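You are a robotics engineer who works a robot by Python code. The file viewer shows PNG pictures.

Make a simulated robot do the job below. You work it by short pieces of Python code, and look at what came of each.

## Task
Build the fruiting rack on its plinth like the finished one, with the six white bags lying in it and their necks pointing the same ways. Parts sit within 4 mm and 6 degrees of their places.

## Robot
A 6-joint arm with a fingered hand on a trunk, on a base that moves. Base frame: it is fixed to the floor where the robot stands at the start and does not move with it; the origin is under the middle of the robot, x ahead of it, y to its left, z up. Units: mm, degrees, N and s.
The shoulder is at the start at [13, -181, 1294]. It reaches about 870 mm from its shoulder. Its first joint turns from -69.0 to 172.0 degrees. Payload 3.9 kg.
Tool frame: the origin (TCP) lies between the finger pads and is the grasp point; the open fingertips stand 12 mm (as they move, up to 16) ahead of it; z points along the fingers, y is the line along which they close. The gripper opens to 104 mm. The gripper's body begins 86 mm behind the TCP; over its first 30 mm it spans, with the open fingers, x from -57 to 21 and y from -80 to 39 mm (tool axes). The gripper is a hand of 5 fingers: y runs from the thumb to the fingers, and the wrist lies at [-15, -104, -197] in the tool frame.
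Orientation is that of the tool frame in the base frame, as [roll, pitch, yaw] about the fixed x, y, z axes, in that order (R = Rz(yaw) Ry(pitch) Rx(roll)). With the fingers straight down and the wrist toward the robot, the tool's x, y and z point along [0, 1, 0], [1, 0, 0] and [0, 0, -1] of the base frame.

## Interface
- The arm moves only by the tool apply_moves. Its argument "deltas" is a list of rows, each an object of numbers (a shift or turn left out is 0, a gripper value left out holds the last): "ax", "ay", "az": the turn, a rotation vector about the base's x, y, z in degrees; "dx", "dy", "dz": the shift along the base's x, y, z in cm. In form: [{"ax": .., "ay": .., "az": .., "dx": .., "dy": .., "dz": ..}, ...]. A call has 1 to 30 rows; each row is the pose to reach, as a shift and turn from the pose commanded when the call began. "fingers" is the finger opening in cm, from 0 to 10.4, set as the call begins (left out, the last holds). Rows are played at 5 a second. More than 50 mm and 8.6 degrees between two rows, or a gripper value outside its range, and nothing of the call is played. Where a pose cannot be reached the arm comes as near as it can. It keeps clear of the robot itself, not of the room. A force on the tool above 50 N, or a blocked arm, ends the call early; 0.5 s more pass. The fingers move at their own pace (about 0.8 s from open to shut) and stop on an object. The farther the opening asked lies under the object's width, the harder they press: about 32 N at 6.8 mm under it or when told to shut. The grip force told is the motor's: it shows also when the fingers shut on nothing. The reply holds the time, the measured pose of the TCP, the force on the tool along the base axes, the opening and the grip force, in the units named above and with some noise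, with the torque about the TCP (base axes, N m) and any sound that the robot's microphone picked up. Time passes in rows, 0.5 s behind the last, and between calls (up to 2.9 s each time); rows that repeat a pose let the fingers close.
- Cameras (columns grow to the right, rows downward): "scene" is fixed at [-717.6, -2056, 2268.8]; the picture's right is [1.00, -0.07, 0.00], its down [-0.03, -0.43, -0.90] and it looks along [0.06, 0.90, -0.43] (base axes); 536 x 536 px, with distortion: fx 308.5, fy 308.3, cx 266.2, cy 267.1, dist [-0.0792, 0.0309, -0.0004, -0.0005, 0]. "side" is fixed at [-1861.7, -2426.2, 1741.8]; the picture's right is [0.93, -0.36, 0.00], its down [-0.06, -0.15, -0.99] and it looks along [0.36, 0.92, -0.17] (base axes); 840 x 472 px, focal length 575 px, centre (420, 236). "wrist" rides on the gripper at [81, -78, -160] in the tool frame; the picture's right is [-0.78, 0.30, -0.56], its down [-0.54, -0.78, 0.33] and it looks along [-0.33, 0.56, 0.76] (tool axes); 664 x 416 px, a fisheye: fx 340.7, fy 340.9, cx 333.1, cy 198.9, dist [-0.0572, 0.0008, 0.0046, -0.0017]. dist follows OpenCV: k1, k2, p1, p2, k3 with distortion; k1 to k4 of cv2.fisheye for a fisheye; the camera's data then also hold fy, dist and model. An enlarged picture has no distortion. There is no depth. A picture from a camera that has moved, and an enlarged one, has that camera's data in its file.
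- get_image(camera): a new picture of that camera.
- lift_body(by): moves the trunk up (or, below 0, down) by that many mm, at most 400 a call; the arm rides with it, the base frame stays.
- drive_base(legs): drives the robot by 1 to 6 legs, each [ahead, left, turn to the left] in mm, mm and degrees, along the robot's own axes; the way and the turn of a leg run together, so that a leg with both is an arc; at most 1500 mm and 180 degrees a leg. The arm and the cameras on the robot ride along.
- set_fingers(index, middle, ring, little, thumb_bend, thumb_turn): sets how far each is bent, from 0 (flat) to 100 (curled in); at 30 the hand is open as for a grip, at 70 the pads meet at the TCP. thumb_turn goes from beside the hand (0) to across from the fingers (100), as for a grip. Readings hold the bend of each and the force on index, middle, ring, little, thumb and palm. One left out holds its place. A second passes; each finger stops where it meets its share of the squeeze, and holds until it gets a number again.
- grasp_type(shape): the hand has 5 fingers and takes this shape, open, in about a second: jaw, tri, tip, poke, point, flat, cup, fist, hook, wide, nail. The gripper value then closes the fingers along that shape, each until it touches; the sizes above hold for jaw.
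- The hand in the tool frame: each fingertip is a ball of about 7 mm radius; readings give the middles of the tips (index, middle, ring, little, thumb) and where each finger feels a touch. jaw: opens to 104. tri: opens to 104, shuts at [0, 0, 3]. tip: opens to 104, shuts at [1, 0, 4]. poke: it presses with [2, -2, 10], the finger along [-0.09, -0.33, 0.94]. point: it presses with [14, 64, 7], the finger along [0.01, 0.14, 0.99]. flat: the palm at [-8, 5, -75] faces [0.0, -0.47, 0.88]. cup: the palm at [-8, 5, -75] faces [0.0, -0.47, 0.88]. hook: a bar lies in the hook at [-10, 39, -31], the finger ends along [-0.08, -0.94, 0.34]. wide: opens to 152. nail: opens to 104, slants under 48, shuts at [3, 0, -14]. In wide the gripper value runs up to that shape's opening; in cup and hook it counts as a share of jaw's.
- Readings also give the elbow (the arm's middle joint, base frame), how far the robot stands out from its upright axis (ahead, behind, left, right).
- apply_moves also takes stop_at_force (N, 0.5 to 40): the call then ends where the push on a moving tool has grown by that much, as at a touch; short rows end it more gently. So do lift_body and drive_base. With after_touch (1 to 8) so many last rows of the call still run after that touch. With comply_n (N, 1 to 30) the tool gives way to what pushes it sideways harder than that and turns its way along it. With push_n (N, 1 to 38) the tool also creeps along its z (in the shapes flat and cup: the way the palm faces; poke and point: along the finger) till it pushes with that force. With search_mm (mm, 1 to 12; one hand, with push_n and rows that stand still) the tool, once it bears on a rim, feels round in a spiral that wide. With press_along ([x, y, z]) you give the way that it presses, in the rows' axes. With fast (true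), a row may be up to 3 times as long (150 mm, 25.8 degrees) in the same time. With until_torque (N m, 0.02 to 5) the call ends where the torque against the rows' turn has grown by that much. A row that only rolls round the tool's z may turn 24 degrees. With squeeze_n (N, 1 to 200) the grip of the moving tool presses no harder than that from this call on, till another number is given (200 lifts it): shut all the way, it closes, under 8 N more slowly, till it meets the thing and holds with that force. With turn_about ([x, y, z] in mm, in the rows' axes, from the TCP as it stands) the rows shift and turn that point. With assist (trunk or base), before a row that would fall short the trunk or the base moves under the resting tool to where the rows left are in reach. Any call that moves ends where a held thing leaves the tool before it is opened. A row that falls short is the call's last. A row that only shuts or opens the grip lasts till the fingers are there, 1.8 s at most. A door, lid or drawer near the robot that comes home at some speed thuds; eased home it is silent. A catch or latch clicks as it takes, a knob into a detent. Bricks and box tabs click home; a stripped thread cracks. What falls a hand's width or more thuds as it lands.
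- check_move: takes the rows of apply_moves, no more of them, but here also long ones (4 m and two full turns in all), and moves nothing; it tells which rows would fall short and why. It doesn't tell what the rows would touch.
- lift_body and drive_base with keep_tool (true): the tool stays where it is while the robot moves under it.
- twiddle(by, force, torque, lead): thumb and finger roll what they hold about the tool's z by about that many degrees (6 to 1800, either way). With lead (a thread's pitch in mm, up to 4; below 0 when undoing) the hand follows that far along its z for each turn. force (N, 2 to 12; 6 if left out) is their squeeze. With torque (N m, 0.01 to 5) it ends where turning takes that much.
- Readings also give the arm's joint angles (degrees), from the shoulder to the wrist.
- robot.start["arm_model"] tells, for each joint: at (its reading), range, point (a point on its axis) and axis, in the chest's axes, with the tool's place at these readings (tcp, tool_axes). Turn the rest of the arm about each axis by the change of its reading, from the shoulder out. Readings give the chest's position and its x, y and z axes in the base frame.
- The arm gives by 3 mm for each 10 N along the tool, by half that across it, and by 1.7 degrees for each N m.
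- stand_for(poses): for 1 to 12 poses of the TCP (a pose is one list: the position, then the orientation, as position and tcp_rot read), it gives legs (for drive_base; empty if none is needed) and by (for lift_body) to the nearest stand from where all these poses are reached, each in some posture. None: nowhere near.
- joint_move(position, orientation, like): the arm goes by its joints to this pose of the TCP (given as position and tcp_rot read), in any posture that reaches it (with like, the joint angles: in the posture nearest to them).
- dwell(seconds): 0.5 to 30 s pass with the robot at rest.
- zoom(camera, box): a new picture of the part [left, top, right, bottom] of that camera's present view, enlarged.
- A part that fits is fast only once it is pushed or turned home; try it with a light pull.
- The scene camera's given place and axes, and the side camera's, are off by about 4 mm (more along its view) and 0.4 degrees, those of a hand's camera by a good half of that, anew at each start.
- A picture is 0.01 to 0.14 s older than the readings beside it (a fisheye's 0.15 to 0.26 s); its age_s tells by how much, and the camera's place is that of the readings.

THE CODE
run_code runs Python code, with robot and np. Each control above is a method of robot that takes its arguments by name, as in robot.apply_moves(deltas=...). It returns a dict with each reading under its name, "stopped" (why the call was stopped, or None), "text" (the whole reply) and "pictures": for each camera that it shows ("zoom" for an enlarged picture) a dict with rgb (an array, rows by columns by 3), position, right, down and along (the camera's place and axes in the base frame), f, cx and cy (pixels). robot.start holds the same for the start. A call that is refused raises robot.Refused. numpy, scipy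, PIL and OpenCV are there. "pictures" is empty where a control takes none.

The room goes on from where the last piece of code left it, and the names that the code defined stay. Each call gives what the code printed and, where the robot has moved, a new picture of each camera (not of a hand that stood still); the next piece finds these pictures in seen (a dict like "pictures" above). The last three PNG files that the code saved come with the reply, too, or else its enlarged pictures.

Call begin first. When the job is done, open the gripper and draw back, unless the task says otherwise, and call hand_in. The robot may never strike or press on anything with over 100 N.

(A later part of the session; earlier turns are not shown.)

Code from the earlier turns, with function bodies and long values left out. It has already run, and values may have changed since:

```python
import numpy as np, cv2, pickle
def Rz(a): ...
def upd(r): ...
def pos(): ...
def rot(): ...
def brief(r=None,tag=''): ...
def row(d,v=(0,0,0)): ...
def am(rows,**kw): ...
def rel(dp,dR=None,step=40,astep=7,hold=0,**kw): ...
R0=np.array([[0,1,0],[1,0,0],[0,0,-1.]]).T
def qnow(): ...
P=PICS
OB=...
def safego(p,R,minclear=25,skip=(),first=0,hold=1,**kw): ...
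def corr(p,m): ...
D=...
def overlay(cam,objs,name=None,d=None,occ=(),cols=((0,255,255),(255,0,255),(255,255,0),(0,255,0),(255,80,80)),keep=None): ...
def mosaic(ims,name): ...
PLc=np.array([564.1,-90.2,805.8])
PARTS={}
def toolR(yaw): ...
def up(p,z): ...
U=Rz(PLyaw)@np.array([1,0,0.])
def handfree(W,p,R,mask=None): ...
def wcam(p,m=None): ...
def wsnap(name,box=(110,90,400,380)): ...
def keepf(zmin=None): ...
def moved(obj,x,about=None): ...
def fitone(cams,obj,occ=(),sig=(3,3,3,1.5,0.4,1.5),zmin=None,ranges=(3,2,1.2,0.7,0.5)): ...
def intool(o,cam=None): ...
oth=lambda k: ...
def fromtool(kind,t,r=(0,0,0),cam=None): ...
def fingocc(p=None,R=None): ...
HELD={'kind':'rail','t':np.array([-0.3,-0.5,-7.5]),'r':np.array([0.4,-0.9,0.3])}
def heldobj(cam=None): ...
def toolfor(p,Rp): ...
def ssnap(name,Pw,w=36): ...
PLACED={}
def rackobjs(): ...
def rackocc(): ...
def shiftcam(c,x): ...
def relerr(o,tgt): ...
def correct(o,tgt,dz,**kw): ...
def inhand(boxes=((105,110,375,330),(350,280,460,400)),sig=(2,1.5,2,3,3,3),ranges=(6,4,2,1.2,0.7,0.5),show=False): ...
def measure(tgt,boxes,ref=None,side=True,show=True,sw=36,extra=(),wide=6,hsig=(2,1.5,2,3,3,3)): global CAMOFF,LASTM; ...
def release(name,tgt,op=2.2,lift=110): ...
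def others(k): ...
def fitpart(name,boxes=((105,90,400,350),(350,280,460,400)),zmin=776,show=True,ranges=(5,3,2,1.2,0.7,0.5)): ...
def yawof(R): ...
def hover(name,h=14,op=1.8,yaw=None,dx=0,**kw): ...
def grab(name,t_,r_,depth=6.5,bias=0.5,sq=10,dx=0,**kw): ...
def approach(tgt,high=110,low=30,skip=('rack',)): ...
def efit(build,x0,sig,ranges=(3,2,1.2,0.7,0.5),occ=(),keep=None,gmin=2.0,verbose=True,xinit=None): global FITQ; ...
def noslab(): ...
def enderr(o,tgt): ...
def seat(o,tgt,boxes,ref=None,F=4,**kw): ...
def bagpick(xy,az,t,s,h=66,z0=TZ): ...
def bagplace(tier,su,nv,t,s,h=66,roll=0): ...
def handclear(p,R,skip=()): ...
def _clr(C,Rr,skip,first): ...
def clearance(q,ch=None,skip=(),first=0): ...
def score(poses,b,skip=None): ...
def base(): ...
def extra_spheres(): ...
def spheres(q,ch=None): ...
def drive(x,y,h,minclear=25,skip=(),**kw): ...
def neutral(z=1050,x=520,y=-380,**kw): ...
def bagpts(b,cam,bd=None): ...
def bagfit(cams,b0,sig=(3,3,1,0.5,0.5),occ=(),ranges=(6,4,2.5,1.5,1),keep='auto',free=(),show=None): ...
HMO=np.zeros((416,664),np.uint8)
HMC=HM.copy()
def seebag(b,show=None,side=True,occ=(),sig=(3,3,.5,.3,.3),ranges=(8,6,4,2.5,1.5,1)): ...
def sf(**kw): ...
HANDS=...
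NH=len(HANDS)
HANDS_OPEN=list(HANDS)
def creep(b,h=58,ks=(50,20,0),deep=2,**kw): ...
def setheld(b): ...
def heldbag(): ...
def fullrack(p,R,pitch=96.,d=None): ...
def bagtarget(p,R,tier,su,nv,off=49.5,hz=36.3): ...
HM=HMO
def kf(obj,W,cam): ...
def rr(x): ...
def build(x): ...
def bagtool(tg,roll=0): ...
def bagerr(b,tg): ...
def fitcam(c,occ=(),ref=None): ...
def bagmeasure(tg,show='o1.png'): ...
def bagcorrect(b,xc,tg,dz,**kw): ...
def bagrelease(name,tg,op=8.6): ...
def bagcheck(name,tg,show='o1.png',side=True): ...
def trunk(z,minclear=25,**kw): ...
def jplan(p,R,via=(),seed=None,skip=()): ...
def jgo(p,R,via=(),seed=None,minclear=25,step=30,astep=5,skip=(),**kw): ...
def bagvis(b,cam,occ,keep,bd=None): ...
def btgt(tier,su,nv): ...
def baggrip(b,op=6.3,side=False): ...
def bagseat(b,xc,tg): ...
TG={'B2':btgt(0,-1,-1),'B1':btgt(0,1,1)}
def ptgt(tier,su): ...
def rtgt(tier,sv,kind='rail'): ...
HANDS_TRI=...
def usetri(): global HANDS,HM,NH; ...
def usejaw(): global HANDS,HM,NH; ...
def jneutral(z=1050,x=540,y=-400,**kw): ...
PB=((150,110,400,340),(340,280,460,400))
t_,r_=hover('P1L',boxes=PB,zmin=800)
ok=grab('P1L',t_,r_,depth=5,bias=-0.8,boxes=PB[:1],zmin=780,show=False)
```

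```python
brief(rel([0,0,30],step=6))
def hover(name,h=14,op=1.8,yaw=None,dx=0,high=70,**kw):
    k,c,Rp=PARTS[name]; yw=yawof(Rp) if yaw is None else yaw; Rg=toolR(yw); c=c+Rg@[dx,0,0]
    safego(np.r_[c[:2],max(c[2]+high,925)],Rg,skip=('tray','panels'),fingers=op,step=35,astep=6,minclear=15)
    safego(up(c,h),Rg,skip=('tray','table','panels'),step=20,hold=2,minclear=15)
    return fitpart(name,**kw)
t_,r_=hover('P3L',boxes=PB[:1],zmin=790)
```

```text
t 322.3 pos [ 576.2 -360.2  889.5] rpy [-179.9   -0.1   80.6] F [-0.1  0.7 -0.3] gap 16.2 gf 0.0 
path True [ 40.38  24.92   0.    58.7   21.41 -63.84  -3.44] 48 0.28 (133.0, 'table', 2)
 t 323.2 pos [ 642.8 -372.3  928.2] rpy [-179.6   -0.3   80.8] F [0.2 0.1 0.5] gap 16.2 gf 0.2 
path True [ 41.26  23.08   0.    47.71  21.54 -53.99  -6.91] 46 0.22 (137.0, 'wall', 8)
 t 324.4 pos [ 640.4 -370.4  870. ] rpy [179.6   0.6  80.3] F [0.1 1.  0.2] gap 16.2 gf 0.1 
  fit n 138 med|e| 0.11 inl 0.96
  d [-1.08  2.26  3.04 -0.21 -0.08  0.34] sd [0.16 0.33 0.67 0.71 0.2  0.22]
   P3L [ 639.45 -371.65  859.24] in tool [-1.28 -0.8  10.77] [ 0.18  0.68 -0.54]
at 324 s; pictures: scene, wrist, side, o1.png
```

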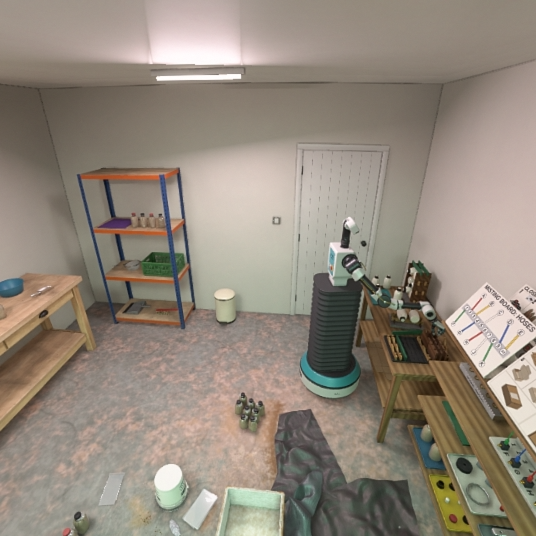

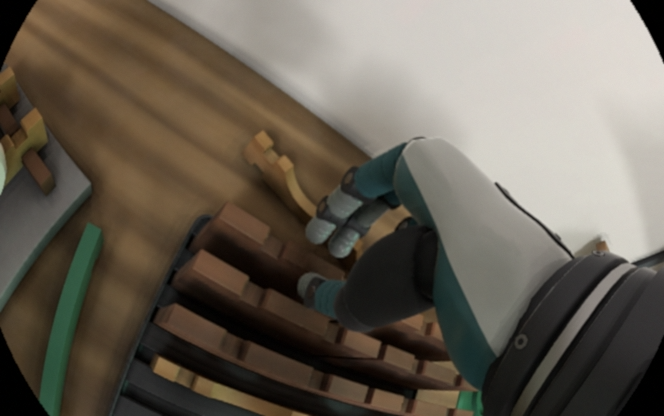

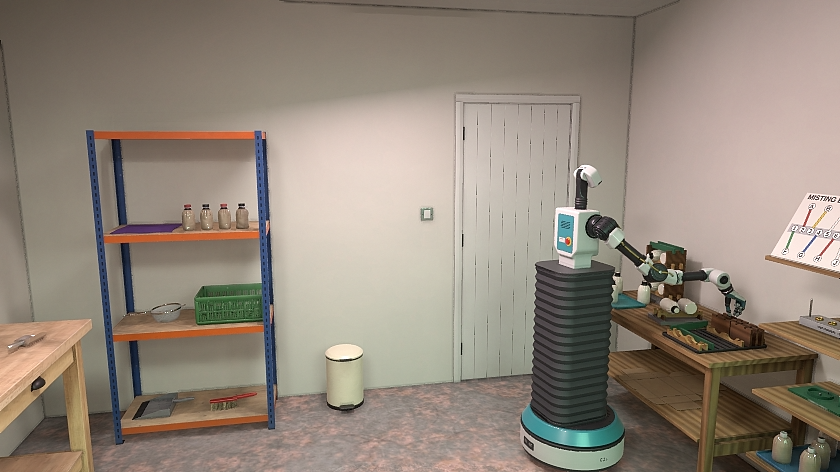

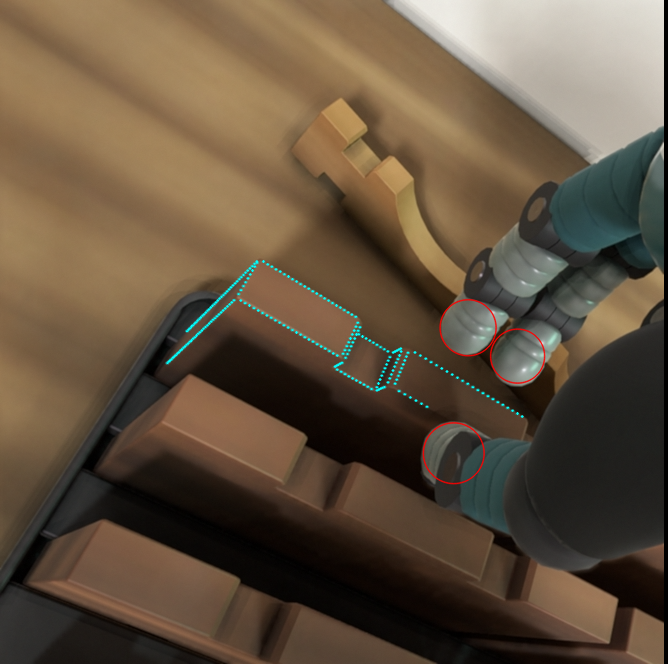

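```python
ok=grab('P3L',t_,r_,depth=7,bias=0.5,boxes=PB[:1],zmin=780,show=False,sq=12)
if ok:
    brief(rel([0,0,20],step=4)); brief(rel([0,0,150],step=20,hold=1))
    PARTS.pop('P3L')
    oh=inhand(boxes=((160,170,400,390),),sig=(2,1.5,2,3,3,3),show=True)
    s_=ssnap('s1',pos()-[0,0,30]); overlay(s_,[oh],'o2.png')
```

```text
t 325.1 pos [ 640.3 -373.1  868.6] rpy [179.4   0.5  80.8] F [0.4 1.  0.9] gap 16.2 gf 0.1 
  fit n 153 med|e| 0.09 inl 0.97
  d [ 0.25 -0.67 -0.27 -0.19 -0.07 -0.15] sd [0.13 0.26 0.52 0.5  0.17 0.2 ]
   P3L [ 640.15 -371.5   858.98] in tool [ 1.64 -0.5   9.6 ] [0.2  0.65 0.12]
 t 325.7 pos [ 641.  -368.9  868.8] rpy [179.4   0.5  80.8] F [-0.5 -0.4  0.1] gap 16.2 gf 0.2 
 t 327.4 pos [ 642.  -370.6  851.9] rpy [179.4   0.5  80.8] F [ 0.3 -1.2 -0.4] gap 16.2 gf 0.0 
 t 329.2 pos [ 642.4 -370.5  851.5] rpy [179.4   0.5  80.8] F [-0.1  0.6 -0.1] gap 7.1 gf 11.6 
   > touch: [[8.8, 5.8, 4.5], [-8.3, 5.9, 4.3], -, -, [-0.2, -6.6, 3.2]]
[6.0, 6.0, 0.0, 0.0, 11.8, 0.1]
 t 330.6 pos [ 640.6 -370.8  870.8] rpy [179.4   0.6  80.8] F [ 0.  -0.5 -1.8] gap 7.1 gf 12.2 
   > touch: [[8.6, 5.7, 4.1], [-9.2, 5.6, 3.4], -, -, [-0.1, -5.6, 2.1]]
 t 332.6 pos [ 641.2 -372.2 1021.8] rpy [179.4   0.6  80.8] F [-0.9  0.5 -1.4] gap 6.6 gf 11.5 
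   > touch: [[8.6, 5.7, 4.4], [-7.3, 6.4, 4.7], -, -, [0.7, -5.6, 3.0]]
  fit n 222 med|e| 0.07 inl 0.95
  in hand [-0.52  0.08 -6.77] [ 2.62  1.9  -0.16]
at 333 s; pictures: scene, wrist, side, o1.png, o2.png
```

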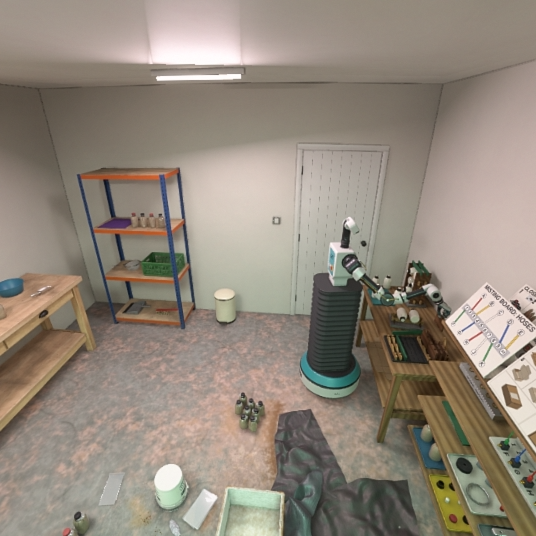

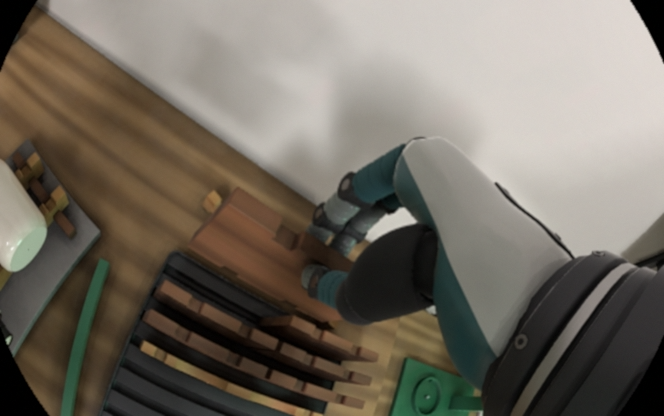

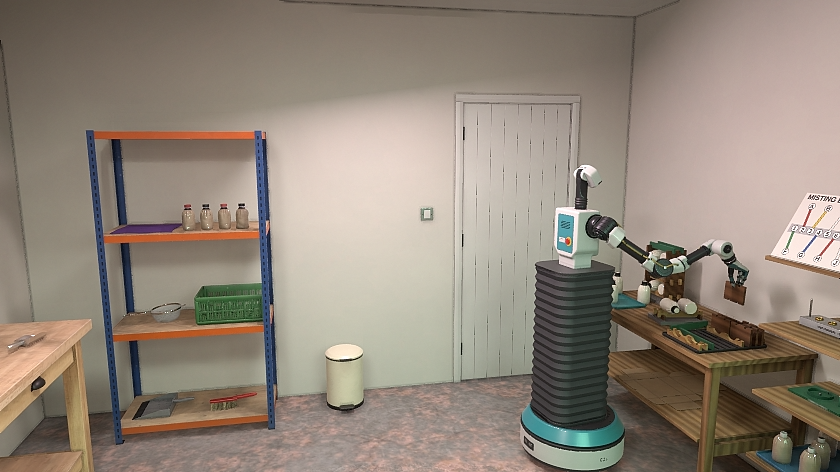

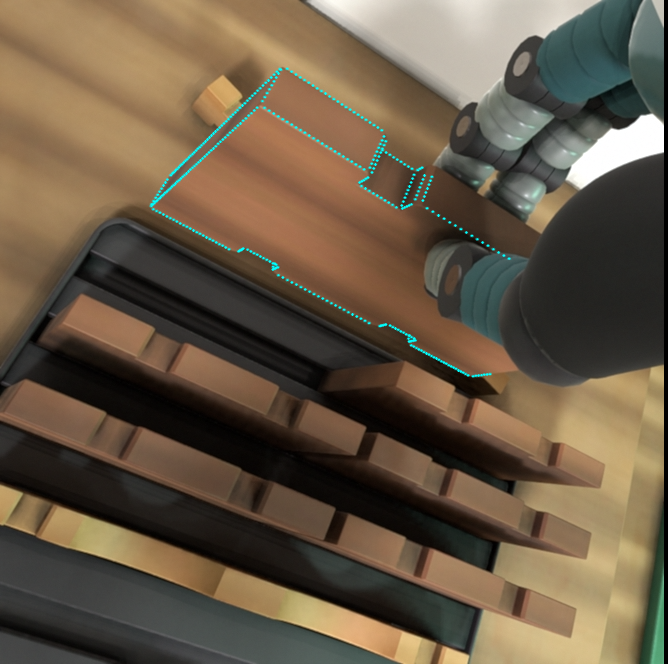

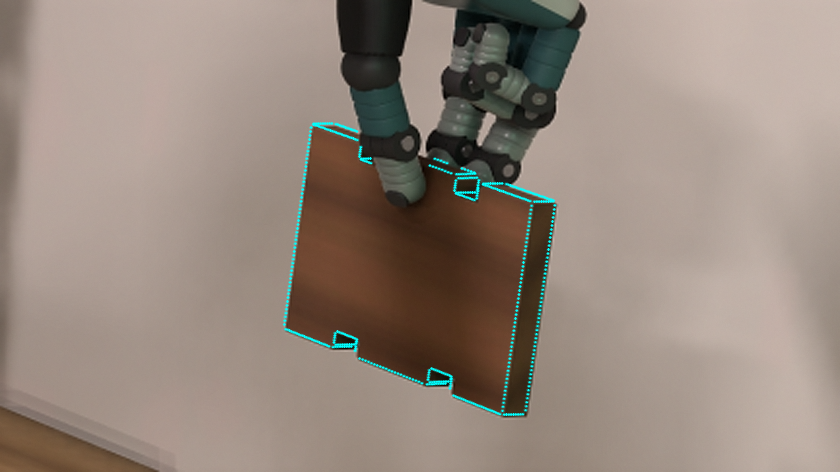

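```python
a=wcam(P['m0'])
def build(x): return [a,corr(s_,np.r_[0,0,0,x[6:9]])],[moved(oh,x[:6])],dict(D,PH=D['PH']+x[9],PL=D['PL']+x[10],PN=D['PN']+x[11])
x,sd=efit(build,np.zeros(12),[1,1,1,1,1,1,.03,.03,.01,1,1,1],keep=keepf(),ranges=(2,1.2,0.7,0.5)); print(x,sd)
D['PH']=93.7
drive(50,280,0)
tgt=ptgt(0,1)
def approach(tgt,high=110,low=30,boxes=None,skip=('rack','rackS','rackR','rackB','rackN'),joint=False):
    p_,R_=toolfor(up(tgt[1],high),tgt[2])
    (jgo if joint else safego)(p_,R_,step=30,astep=5,minclear=10)
    inhand(**({} if boxes is None else dict(boxes=boxes)))
    p_,R_=toolfor(up(tgt[1],low),tgt[2]); safego(p_,R_,skip=skip,step=12,hold=2)
PBX=[(130,150,400,400)]
approach(tgt,high=125,low=32,boxes=PBX)
o=measure(tgt,PBX,ref=noslab(),sw=40)
```

```text
fit n 518 med|e| 0.07 inl 0.94
[-0.1  -0.12 -0.2   0.03  0.04  0.    0.02 -0.01 -0.   -0.04  0.22  0.01] [0.17 0.25 0.47 0.09 0.06 0.09 0.01 0.   0.01 0.13 0.25 0.13]
drive ((59.0, 'panels', 31), 'turn first')
 t 334.9 pos [ 667.4 -174.4 1020.7] rpy [179.6   0.6  80.7] F [0.6 0.  0.4] gap 6.7 gf 12.1 
   > touch: [[8.8, 6.0, 5.0], [-8.5, 6.6, 3.3], -, -, [-0.2, -5.9, 3.4]]
base [51.5, 284.4, 0.2]
path True [ 38.14  19.91   0.    80.93   5.89 -81.16  13.83] 34 0.37 (52.0, 'rackB', 33)
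 t 336.4 pos [ 659.  -124.8 1020.3] rpy [177.3   1.8  69.7] F [ 0.2  0.3 -0.7] gap 6.9 gf 11.8 
   > touch: [[9.1, 5.8, 4.3], [-8.5, 4.6, 4.2], -, -, [0.5, -6.1, 3.5]]
  fit n 208 med|e| 0.09 inl 0.95
  in hand [-0.46 -1.16 -7.4 ] [ 1.65  2.16 -0.01]
path True [ 33.62  17.78   0.    70.94   4.13 -67.75  14.21] 38 0.38 (74.0, 'table', 33)
 t 338.6 pos [ 658.7 -124.1  926.9] rpy [178.2   2.2  70.3] F [-0.2 -0.3 -0.5] gap 6.9 gf 12.0 
   > touch: [[9.4, 6.2, 3.8], [-8.5, 3.7, 4.1], -, -, [0.1, -5.8, 3.2]]
  fit n 211 med|e| 0.11 inl 0.95
  fit n 178 med|e| 0.10 inl 0.83
  wrist only [-1.83  0.46 31.33] [-0.24 -0.04  0.29]
  fit n 1058 med|e| 0.15 inl 0.82
  in hand [-0.53 -1.05 -7.2 ] [ 1.67  2.28 -0.02] camoff [ 0.36 -2.44 -1.54  0.    0.21 -0.08] side [-0.27  0.37 -0.67]
  ERR shift [-1.99 -0.41 30.74] turn [ 0.07 -0.01  0.24]
at 339 s; pictures: scene, wrist, side, o1.png, o2.png
```

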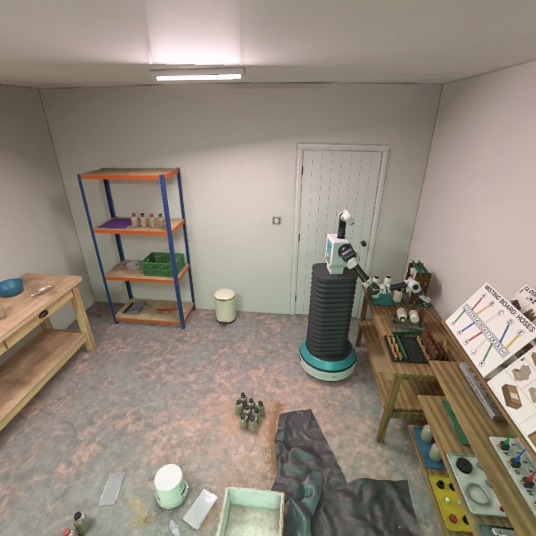

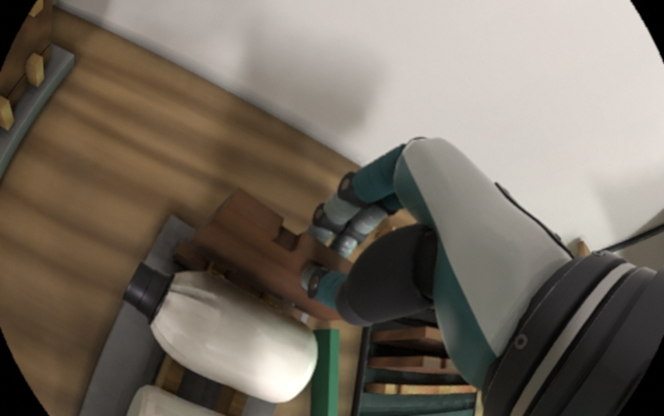

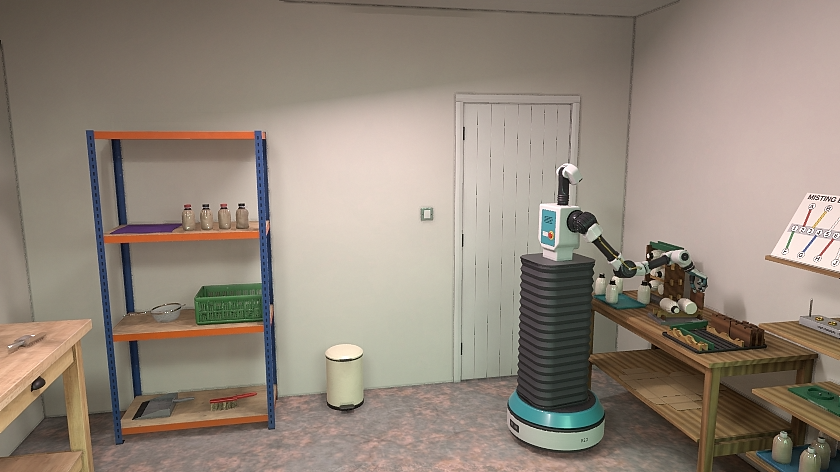

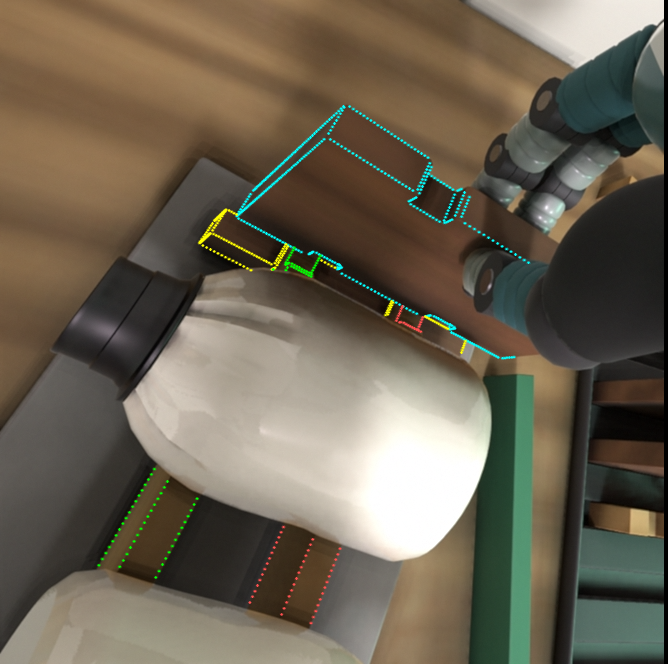

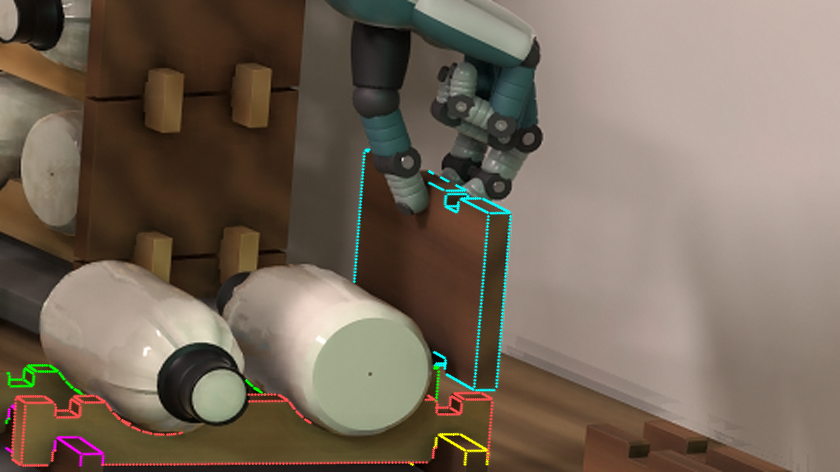

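```python
src=open('/workdir/ms2.py').read().replace("(tgt[1]+pos())/2-[0,0,15]","(tgt[1]+pos())/2-([0,0,15] if tgt[0]!='panel' else np.array([0,0,70])+(tgt[1]-PLc)*[.3,.3,0])")
open('/workdir/ms2.py','w').write(src); exec(src)
o=seat(o,tgt,PBX,sw=40)
```

```text
t 340.2 pos [ 659.5 -122.3  916.4] rpy [178.4   2.3  69.7] F [ 0.  -0.6 -1.1] gap 6.8 gf 11.7 
   > touch: [[8.4, 5.9, 3.9], [-8.8, 5.4, 4.1], -, -, [0.8, -7.0, 3.6]]
  fit n 215 med|e| 0.10 inl 0.93
  fit n 153 med|e| 0.14 inl 0.86
  wrist only [ 0.85  0.56 21.65] [ 0.03  0.1  -0.48]
  fit n 1143 med|e| 0.16 inl 0.79
  in hand [-0.41 -1.23 -6.62] [1.48 2.24 1.15] camoff [-0.14 -1.89 -0.98  0.07  0.1   0.54] side [-0.23  0.41 -0.02]
  ERR shift [ 0.41  0.26 20.22] turn [-0.02  0.02 -0.91]
  ends [ 0.38 -0.22 20.22  0.39  0.67 20.23]
 t 341.7 pos [ 659.8 -122.   907.3] rpy [178.5   2.2  70.7] F [-0.3 -0.9  0.1] gap 6.8 gf 11.9 
   > touch: [[8.3, 6.2, 4.3], [-8.6, 5.2, 3.9], -, -, [1.3, -7.3, 3.0]]
  fit n 184 med|e| 0.10 inl 0.96
  fit n 118 med|e| 0.09 inl 0.83
  wrist only [-0.07  0.36 12.91] [ 0.11 -0.01  0.22]
  fit n 1073 med|e| 0.15 inl 0.81
  in hand [-0.44 -1.1  -6.6 ] [1.62 2.36 0.91] camoff [-0.71 -2.84 -0.27 -0.07  0.05  0.19] side [-0.09  0.41 -0.24]
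  ERR shift [-0.33  0.15 11.81] turn [ 0.13 -0.09 -0.03]
  ends [-0.18  0.34 11.85 -0.18  0.37 11.76]
 t 344.0 pos [ 659.7 -123.7  895.3] rpy [178.4   2.2  70.6] F [-1.  -0.6  4.2] gap 6.4 gf 12.0 
   > touch: [[9.2, 6.3, 4.8], [-8.7, 4.8, 4.5], -, -, [-0.1, -5.8, 3.8]]
  fit n 143 med|e| 0.09 inl 0.93
  fit n 69 med|e| 0.06 inl 0.88
  wrist only [-0.11  0.23 -0.62] [ 4.63 -1.04 -0.06]
  fit n 890 med|e| 0.18 inl 0.75
  in hand [-0.47 -0.69 -7.21] [ 5.99  3.21 -0.13] camoff [-0.32 -0.38 -0.68 -0.16  0.04  0.21] side [-0.12  0.37  0.22]
  ERR shift [ 0.49 -0.23  0.02] turn [ 4.38 -0.82  0.85]
  FINAL ends [ 1.71  7.04  0.71  1.72  6.24 -0.12]
at 344 s; pictures: scene, wrist, side, o1.png, o2.png
```

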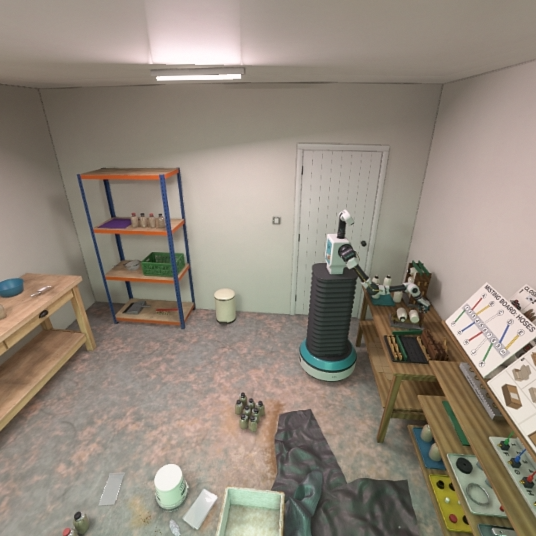

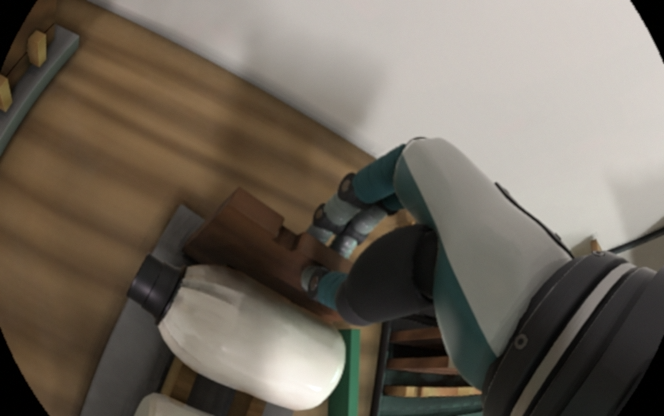

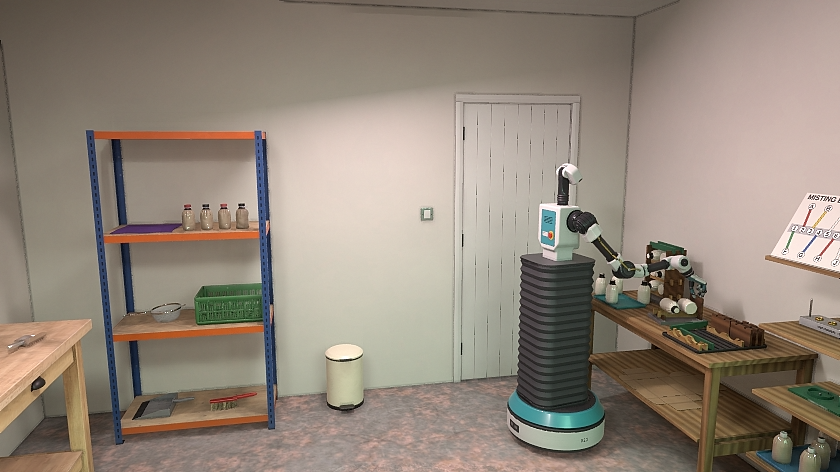

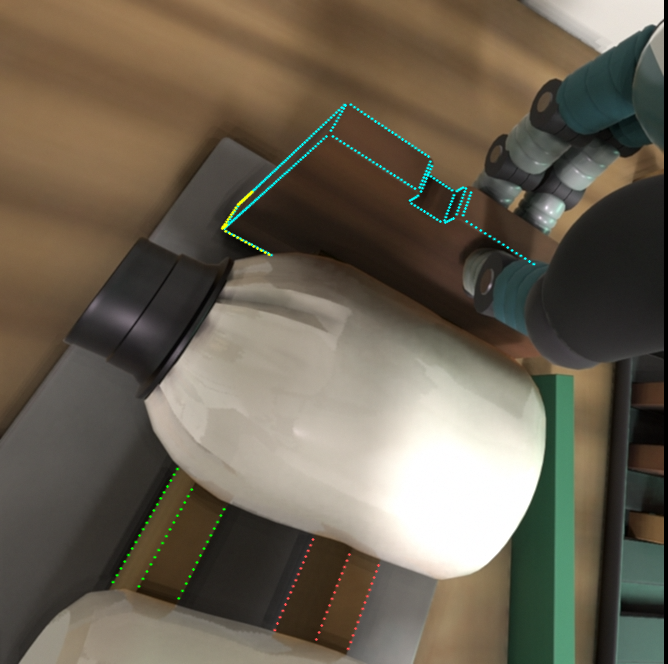

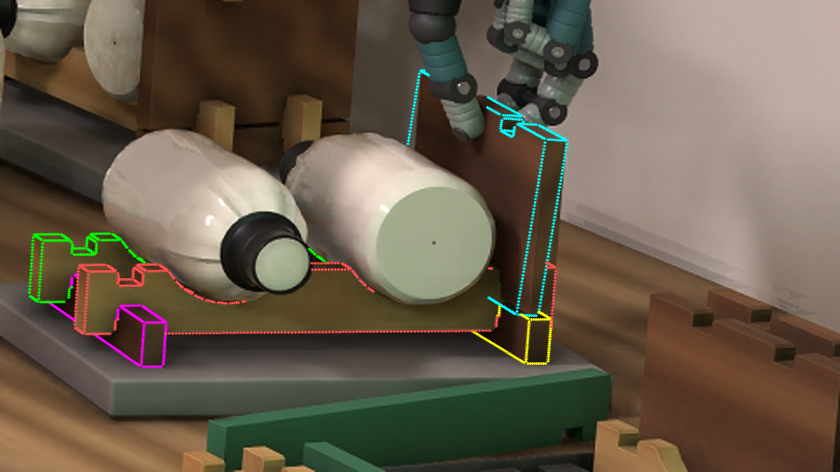

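```python
vf = r'''
def verify(name,tg,boxes=((110,90,420,416),),show=True,sw=42):
    old=PLACED.pop(name); ref=noslab(); occ=[o for o in rackobjs() if o[0]=='plinth']+rackocc()
    cams=[wsnap('m%d'%i,b) for i,b in enumerate(boxes)]
    s_=ssnap('ms',tg[1]-np.array([0,0,45 if tg[0]=='panel' else 25])-(tg[1]-PLc)*[.4,.4,0],sw); s_['occ']=[('sphere',pos()+rot()@np.array(c,float),np.eye(3),r) for c,r in HANDS]
    xc,sd=efit(lambda x:([shiftcam(c,x) for c in cams],ref+[tg],D),np.zeros(6),[2,2,2,.3,.3,.3],keep=keepf(),ranges=(5,3,2,1.2,0.7),occ=occ)
    def build(x): return [shiftcam(c,x[6:12]) for c in cams]+[corr(s_,np.r_[0,0,0,x[12:15]])],[moved(tg,x[:6])]+ref,D
    x,sd=efit(build,np.r_[np.zeros(6),xc,np.zeros(3)],[1,1.5,1,1,.7,.7]+[1,1,1,.3,.3,.3]+[.02,.02,.03],occ=occ,keep=keepf(),ranges=(2,1.5,1,0.7,0.5))
    cs,objs,_=build(x); e=relerr(objs[0],tg); print('  VERIFY',name,'shift',e[0],'turn',e[1]); PLACED[name]=objs[0]
    if show: mosaic([overlay(cs[0],objs,occ=occ,keep=keepf()),overlay(cs[-1],objs,occ=occ)],'o1.png')
    return e
'''
open('/workdir/vf.py','w').write(vf); exec(vf)
src=open('/workdir/se.py').read().replace("o=measure(tgt,boxes,ref=ref,**kw); print('  FINAL","o=measure(tgt,boxes,ref=ref,wide=1.5,hsig=(.7,.7,.7,.4,.4,.7),**kw); print('  FINAL")
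open('/workdir/se.py','w').write(src); exec(src)
src=open('/workdir/ms2.py').read().replace("ranges=(wide,4,2,1.2,0.7,0.5)","ranges=[wide]+[r for r in(4,2,1.2,0.7,0.5) if r<wide]")
open('/workdir/ms2.py','w').write(src); exec(src)
release('P3L',tgt,lift=100); HELD['kind']=None; TG['P3L']=tgt
verify('P3L',tgt)
```

```text
t 345.9 pos [ 659.  -121.8  893.5] rpy [178.4   2.2  70.7] F [-0.2  0.9  0.4] gap 22.3 gf 0.1 
 t 347.1 pos [ 658.6 -122.   914. ] rpy [178.4   2.2  70.7] F [-0.2  0.3 -0.6] gap 22.7 gf 0.0 
 t 348.4 pos [ 659.7 -122.9  993.6] rpy [178.5   2.1  70.7] F [1.  0.1 0. ] gap 22.7 gf 0.1 
  fit n 409 med|e| 0.22 inl 0.70
  fit n 1183 med|e| 0.17 inl 0.76
  VERIFY P3L shift [-0.11  0.21 -0.07] turn [-0.02 -0.06  0.27]
at 348 s; pictures: scene, wrist, side, o1.png
```

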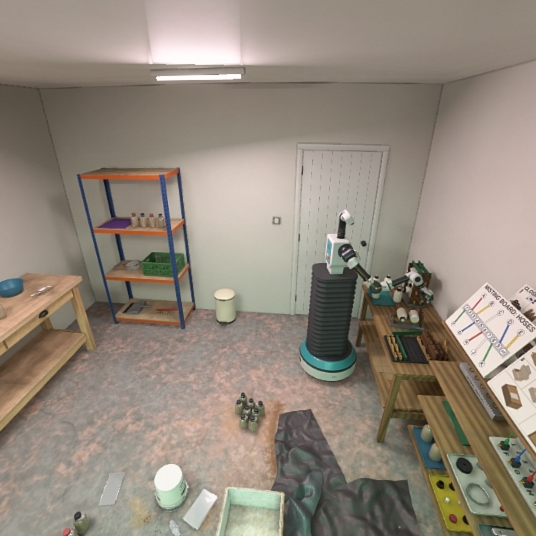

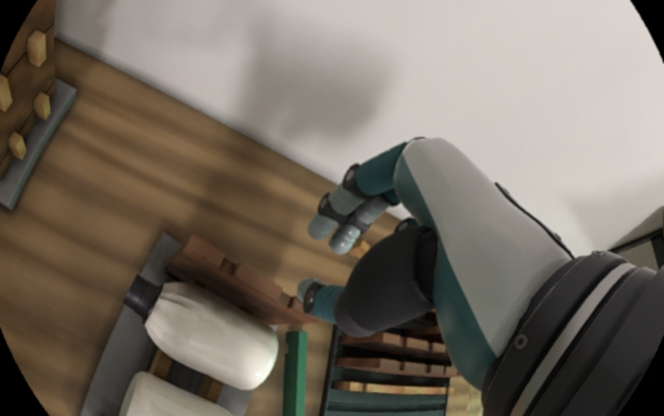

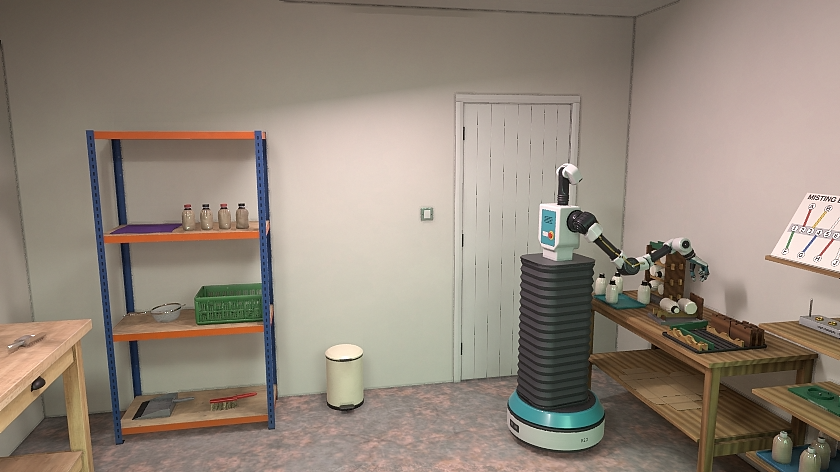

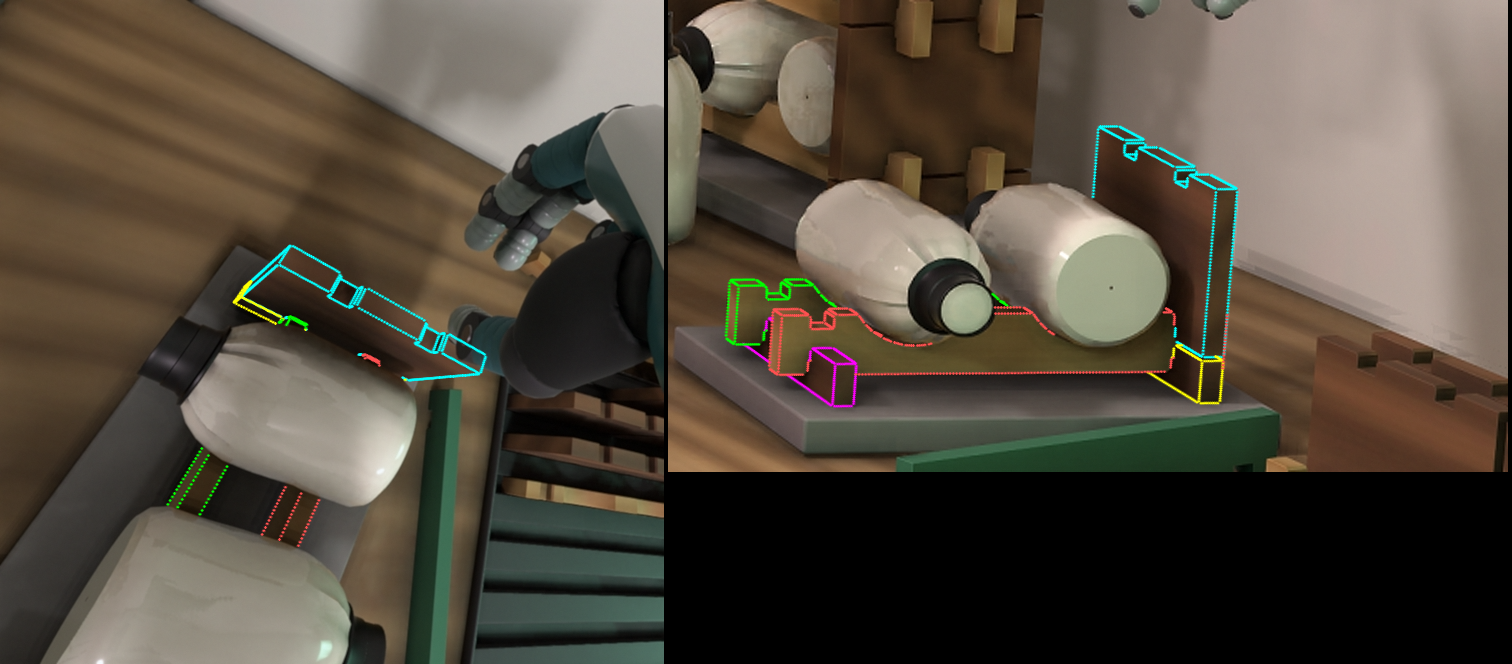

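```python
OB['rackP']=(list(PLc+100*U+[0,0,48]),-20,[6,65,48])
brief(rel([-40,-30,40]))
drive(2,0,0)
t_,r_=hover('P3R',boxes=PB[:1],zmin=790)
```

```text
t 349.3 pos [ 617.7 -151.3 1032.6] rpy [178.5   2.1  70.7] F [-0.3 -0.1 -0.5] gap 22.7 gf 0.0 
drive ((122.0, 'rackP', 1), 'turn first')
 t 352.0 pos [ 571.1 -435.6 1034. ] rpy [178.5   2.2  70.9] F [ 0.   0.2 -0.2] gap 22.7 gf 0.0 
base [9.0, -3.3, 0.4]
path True [ 46.    28.25   0.    47.54  25.95 -59.83 -10.42] 35 0.2 (137.0, 'wall', 8)
 t 353.4 pos [ 620.6 -504.9  922.5] rpy [179.9  -0.3  80.2] F [-1.   0.4 -0.1] gap 17.4 gf 0.1 
path True [ 48.86  26.08   0.    33.5   26.59 -49.13 -15.78] 32 0.11 (136.0, 'wall', 8)
 t 354.6 pos [ 618.9 -507.4  870.9] rpy [-180.     0.2   80.7] F [-0.2  0.   0. ] gap 17.4 gf 0.0 
  fit n 145 med|e| 0.13 inl 0.97
  d [-0.19  2.18  2.83 -0.26 -0.06  0.22] sd [0.13 0.25 0.52 0.62 0.18 0.2 ]
   P3R [ 617.67 -504.89  858.59] in tool [ 2.33 -1.62 12.3 ] [-0.26  0.26 -0.02]
at 355 s; pictures: scene, wrist, side, o1.png
```

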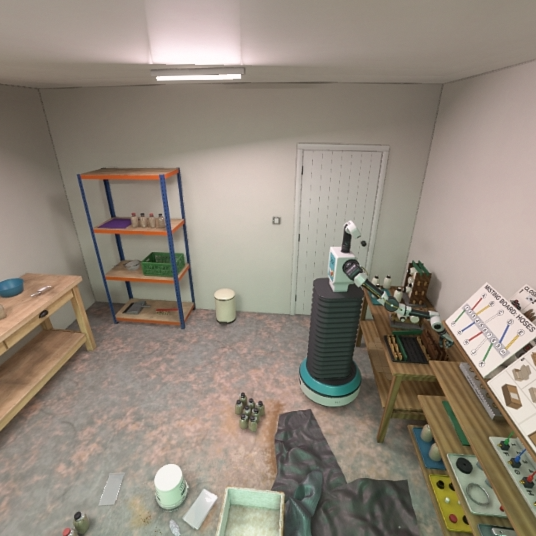

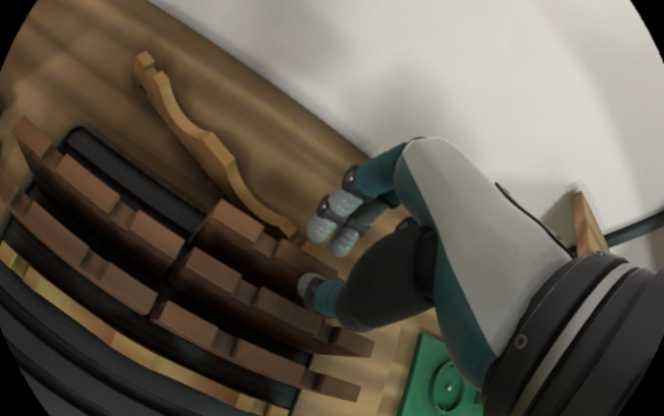

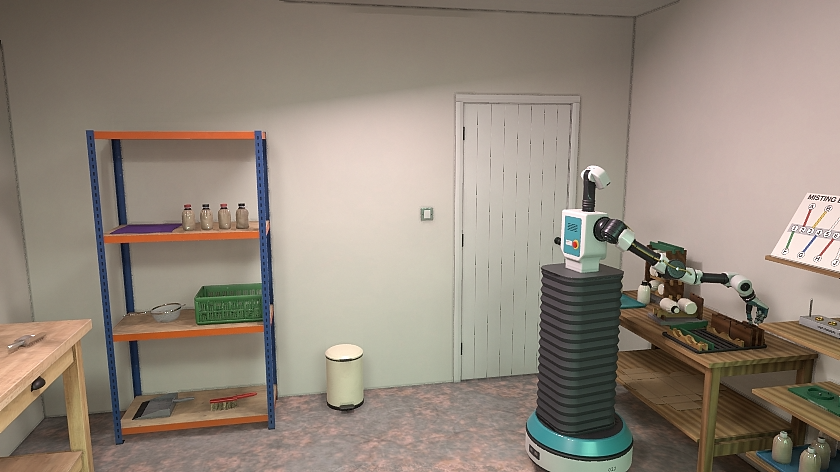

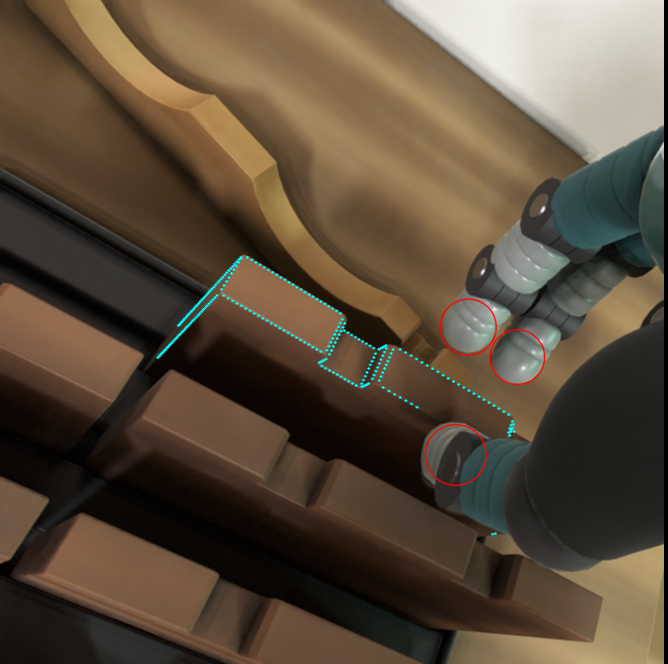

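```python
brief(rel([0,0,15],step=8))
r=upd(robot.lift_body(by=-40.,keep_tool=True)); brief(r); print(qnow())
t_,r_=fitpart('P3R',boxes=PB[:1],zmin=790,show=False)
def take(name,t_,r_,lift=170,boxes=None,**kw):
    k=PARTS[name][0]; pan=k=='panel'
    ok=grab(name,t_,r_,depth=7 if pan else 6.5,bias=kw.pop('bias',0.5),show=False,sq=12 if pan else 10,**(dict(boxes=PB[:1],zmin=780) if pan else kw))
    assert ok,'stopped on the way down'
    brief(rel([0,0,20],step=4)); brief(rel([0,0,lift-20],step=20,hold=1))
    HOME[name]=PARTS.pop(name)
    return inhand(boxes=((160,170,400,390),),show=True) if pan else inhand(show=True)
HOME={}
take('P3R',t_,r_)
```

```text
t 355.6 pos [ 620.1 -508.1  885.6] rpy [-180.     0.3   80.6] F [ 0.2 -0.3 -0.4] gap 17.4 gf 0.1 
 t 356.9 pos [ 620.7 -507.8  887. ] rpy [-180.     0.2   80.6] F [ 0.5 -0.3 -0.2] gap 17.4 gf 0.1 
[ 45.   28.5   0.   51.3  25.5 -61.5  -9. ]
  fit n 147 med|e| 0.14 inl 0.93
  d [ 0.29  0.14  0.83 -0.08  0.03 -0.2 ] sd [0.13 0.26 0.66 0.46 0.19 0.22]
   P3R [ 617.57 -504.58  859.42] in tool [ 2.76 -3.61 27.57] [-0.34  0.23  0.08]
 t 358.8 pos [ 618.7 -503.4  868.7] rpy [-180.     0.2   80.7] F [-0.4 -0.4  0.8] gap 17.4 gf 0.0 
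  fit n 144 med|e| 0.10 inl 0.97
  d [ 0.04 -0.42 -0.46 -0.17  0.03  0.19] sd [0.16 0.33 0.69 0.67 0.18 0.21]
   P3R [ 618.   -504.61  858.97] in tool [-1.27 -0.49  9.74] [-0.51  0.2  -0.01]
 t 359.4 pos [ 617.8 -506.2  868. ] rpy [-180.     0.2   80.7] F [ 0.1  1.  -0.2] gap 17.4 gf 0.0 
 t 360.9 pos [ 618.2 -506.2  850.5] rpy [-179.9    0.2   80.7] F [-0.1  0.4  0. ] gap 17.4 gf 0.0 
 t 362.7 pos [ 618.2 -506.2  850.5] rpy [-180.     0.2   80.7] F [ 0.4 -0.2 -0.4] gap 5.9 gf 12.0 
   > touch: [[9.4, 6.4, 3.8], [-7.2, 5.5, 3.9], -, -, [0.1, -5.8, 2.9]]
[5.3, 7.1, 0.0, 0.0, 12.3, 0.0]
 t 364.1 pos [ 617.3 -506.8  872.3] rpy [-179.9    0.2   80.6] F [ 0.  -0.1 -0.5] gap 5.9 gf 11.8 
   > touch: [[8.8, 6.1, 3.2], [-7.6, 6.3, 4.6], -, -, [0.6, -6.0, 2.3]]
 t 366.1 pos [ 617.4 -506.6 1023.5] rpy [-179.9    0.2   80.6] F [-0.4  0.2 -0.4] gap 5.4 gf 11.6 
   > touch: [[8.0, 6.0, 4.1], [-8.6, 4.9, 3.1], -, -, [0.2, -6.8, 2.9]]
  fit n 222 med|e| 0.09 inl 0.96
  in hand [ 1.44 -0.91 -7.44] [-0.34 -0.06  3.21]
at 366 s; pictures: scene, wrist, side, o1.png
```

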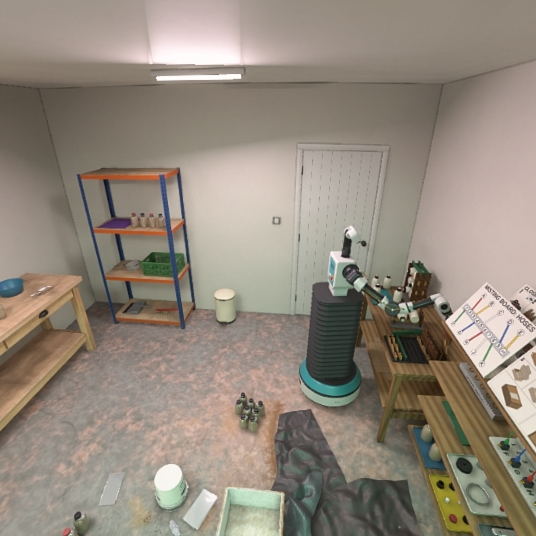

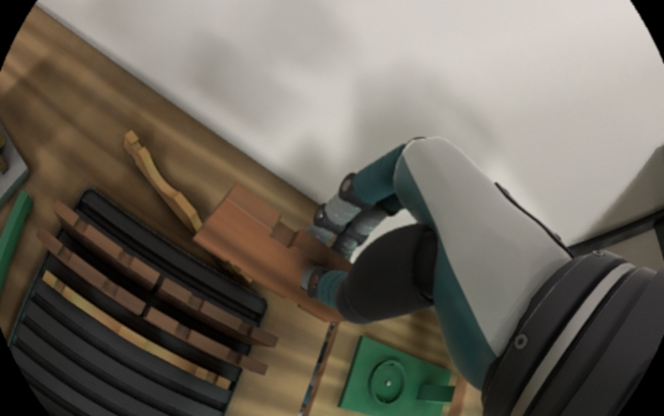

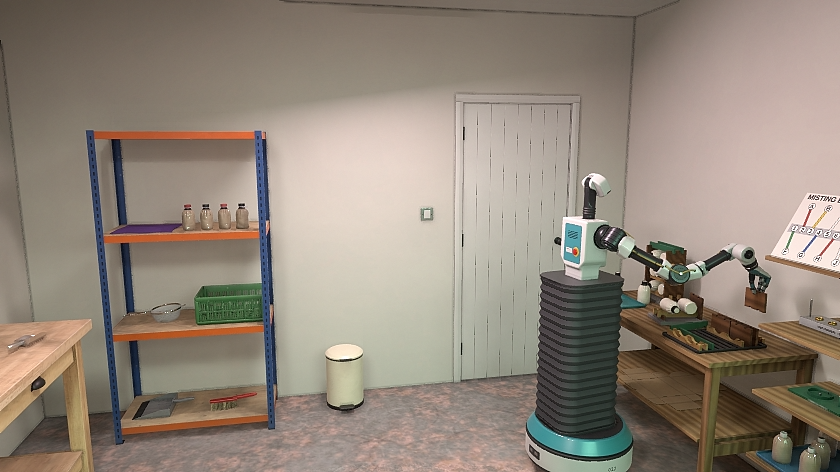

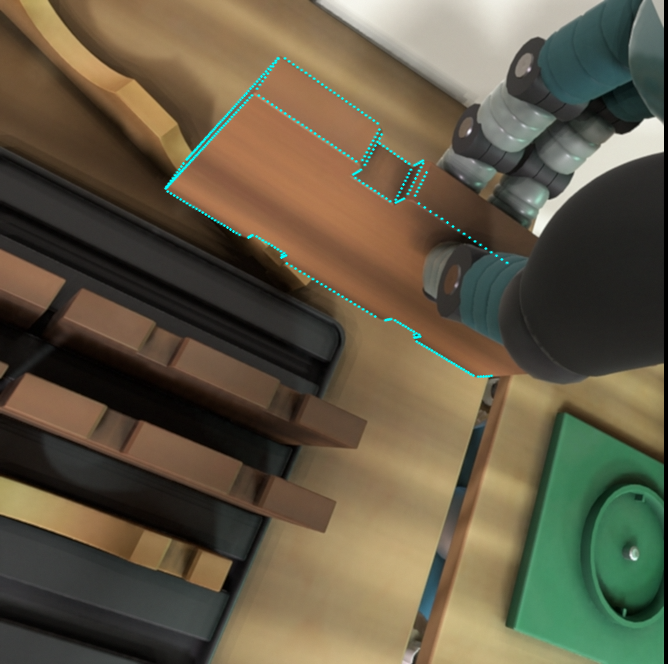

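```python
safego([540,-440,1020],rot(),step=25)
trunk(1335)
drive(-6,380,0)
tgt=ptgt(0,-1)
approach(tgt,high=130,low=32,boxes=PBX)
o=measure(tgt,PBX,ref=noslab(),sw=40)
```

```text
path True [ 29.64  38.53   0.    98.79  32.27 -89.3   13.18] 26 0.29 (55.0, 'panels', 33)
 t 367.7 pos [ 541.1 -440.7 1018.3] rpy [-179.9    0.2   80.6] F [ 0.4 -0.9 -1. ] gap 5.4 gf 11.7 
   > touch: [[9.2, 6.4, 3.6], [-8.1, 5.0, 4.0], -, -, [-0.2, -7.1, 3.5]]
 t 369.1 pos [ 538.6 -439.7 1085.7] rpy [-179.9    0.2   80.7] F [1.1 0.6 0.2] gap 5.4 gf 11.7 
   > touch: [[9.4, 5.5, 4.0], [-8.1, 5.1, 4.3], -, -, [-0.3, -6.7, 2.9]]
chest [-24.3, -8.8, 1335.0] [-438.0, 20.0]
drive ((120.0, 'rackB', 31), 'turn first')
 t 372.3 pos [ 521.2  -67.6 1088.4] rpy [-180.     0.2   80. ] F [ 0.1 -1.2 -0.9] gap 5.0 gf 11.7 
   > touch: [[8.6, 6.2, 3.8], [-9.7, 4.6, 4.2], -, -, [-1.3, -7.0, 1.9]]
base [-7.8, 370.3, -0.7]
path True [ 12.2   40.88   0.   107.72  28.09 -82.32  26.38] 28 0.27 (56.0, 'rackB', 29)
 t 373.6 pos [ 468.9  -57.6 1024.2] rpy [-179.5   -0.2   73.2] F [ 0.  -0.7 -1.7] gap 4.9 gf 12.1 
   > touch: [[8.1, 6.3, 3.5], [-7.4, 4.8, 3.7], -, -, [0.1, -6.4, 3.2]]
  fit n 215 med|e| 0.10 inl 0.98
  in hand [ 1.63 -1.66 -7.62] [-0.89 -0.97  1.31]
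path True [  8.29  32.44   0.    96.86  20.45 -70.04  23.04] 37 0.3 (74.0, 'table', 29)
 t 376.7 pos [472.4 -58.3 924.9] rpy [-179.2   -0.6   71.5] F [-0.7  0.1 -1.4] gap 5.0 gf 11.5 
   > touch: [[10.0, 6.2, 3.8], [-8.1, 5.1, 4.4], -, -, [0.6, -7.2, 3.7]]
  fit n 217 med|e| 0.09 inl 0.97
  fit n 348 med|e| 0.16 inl 0.84
  wrist only [-0.26 -1.62 31.27] [-0.42  0.89 -0.89]
  fit n 1629 med|e| 0.16 inl 0.79
  in hand [ 1.81 -1.4  -7.15] [-0.98 -1.23  2.18] camoff [ 0.78 -1.31 -0.33 -0.19  0.16 -0.09] side [-0.13  0.57 -0.35]
  ERR shift [-0.55 -2.78 29.95] turn [-0.08  0.88 -0.8 ]
at 377 s; pictures: scene, wrist, side, o1.png, o2.png
```

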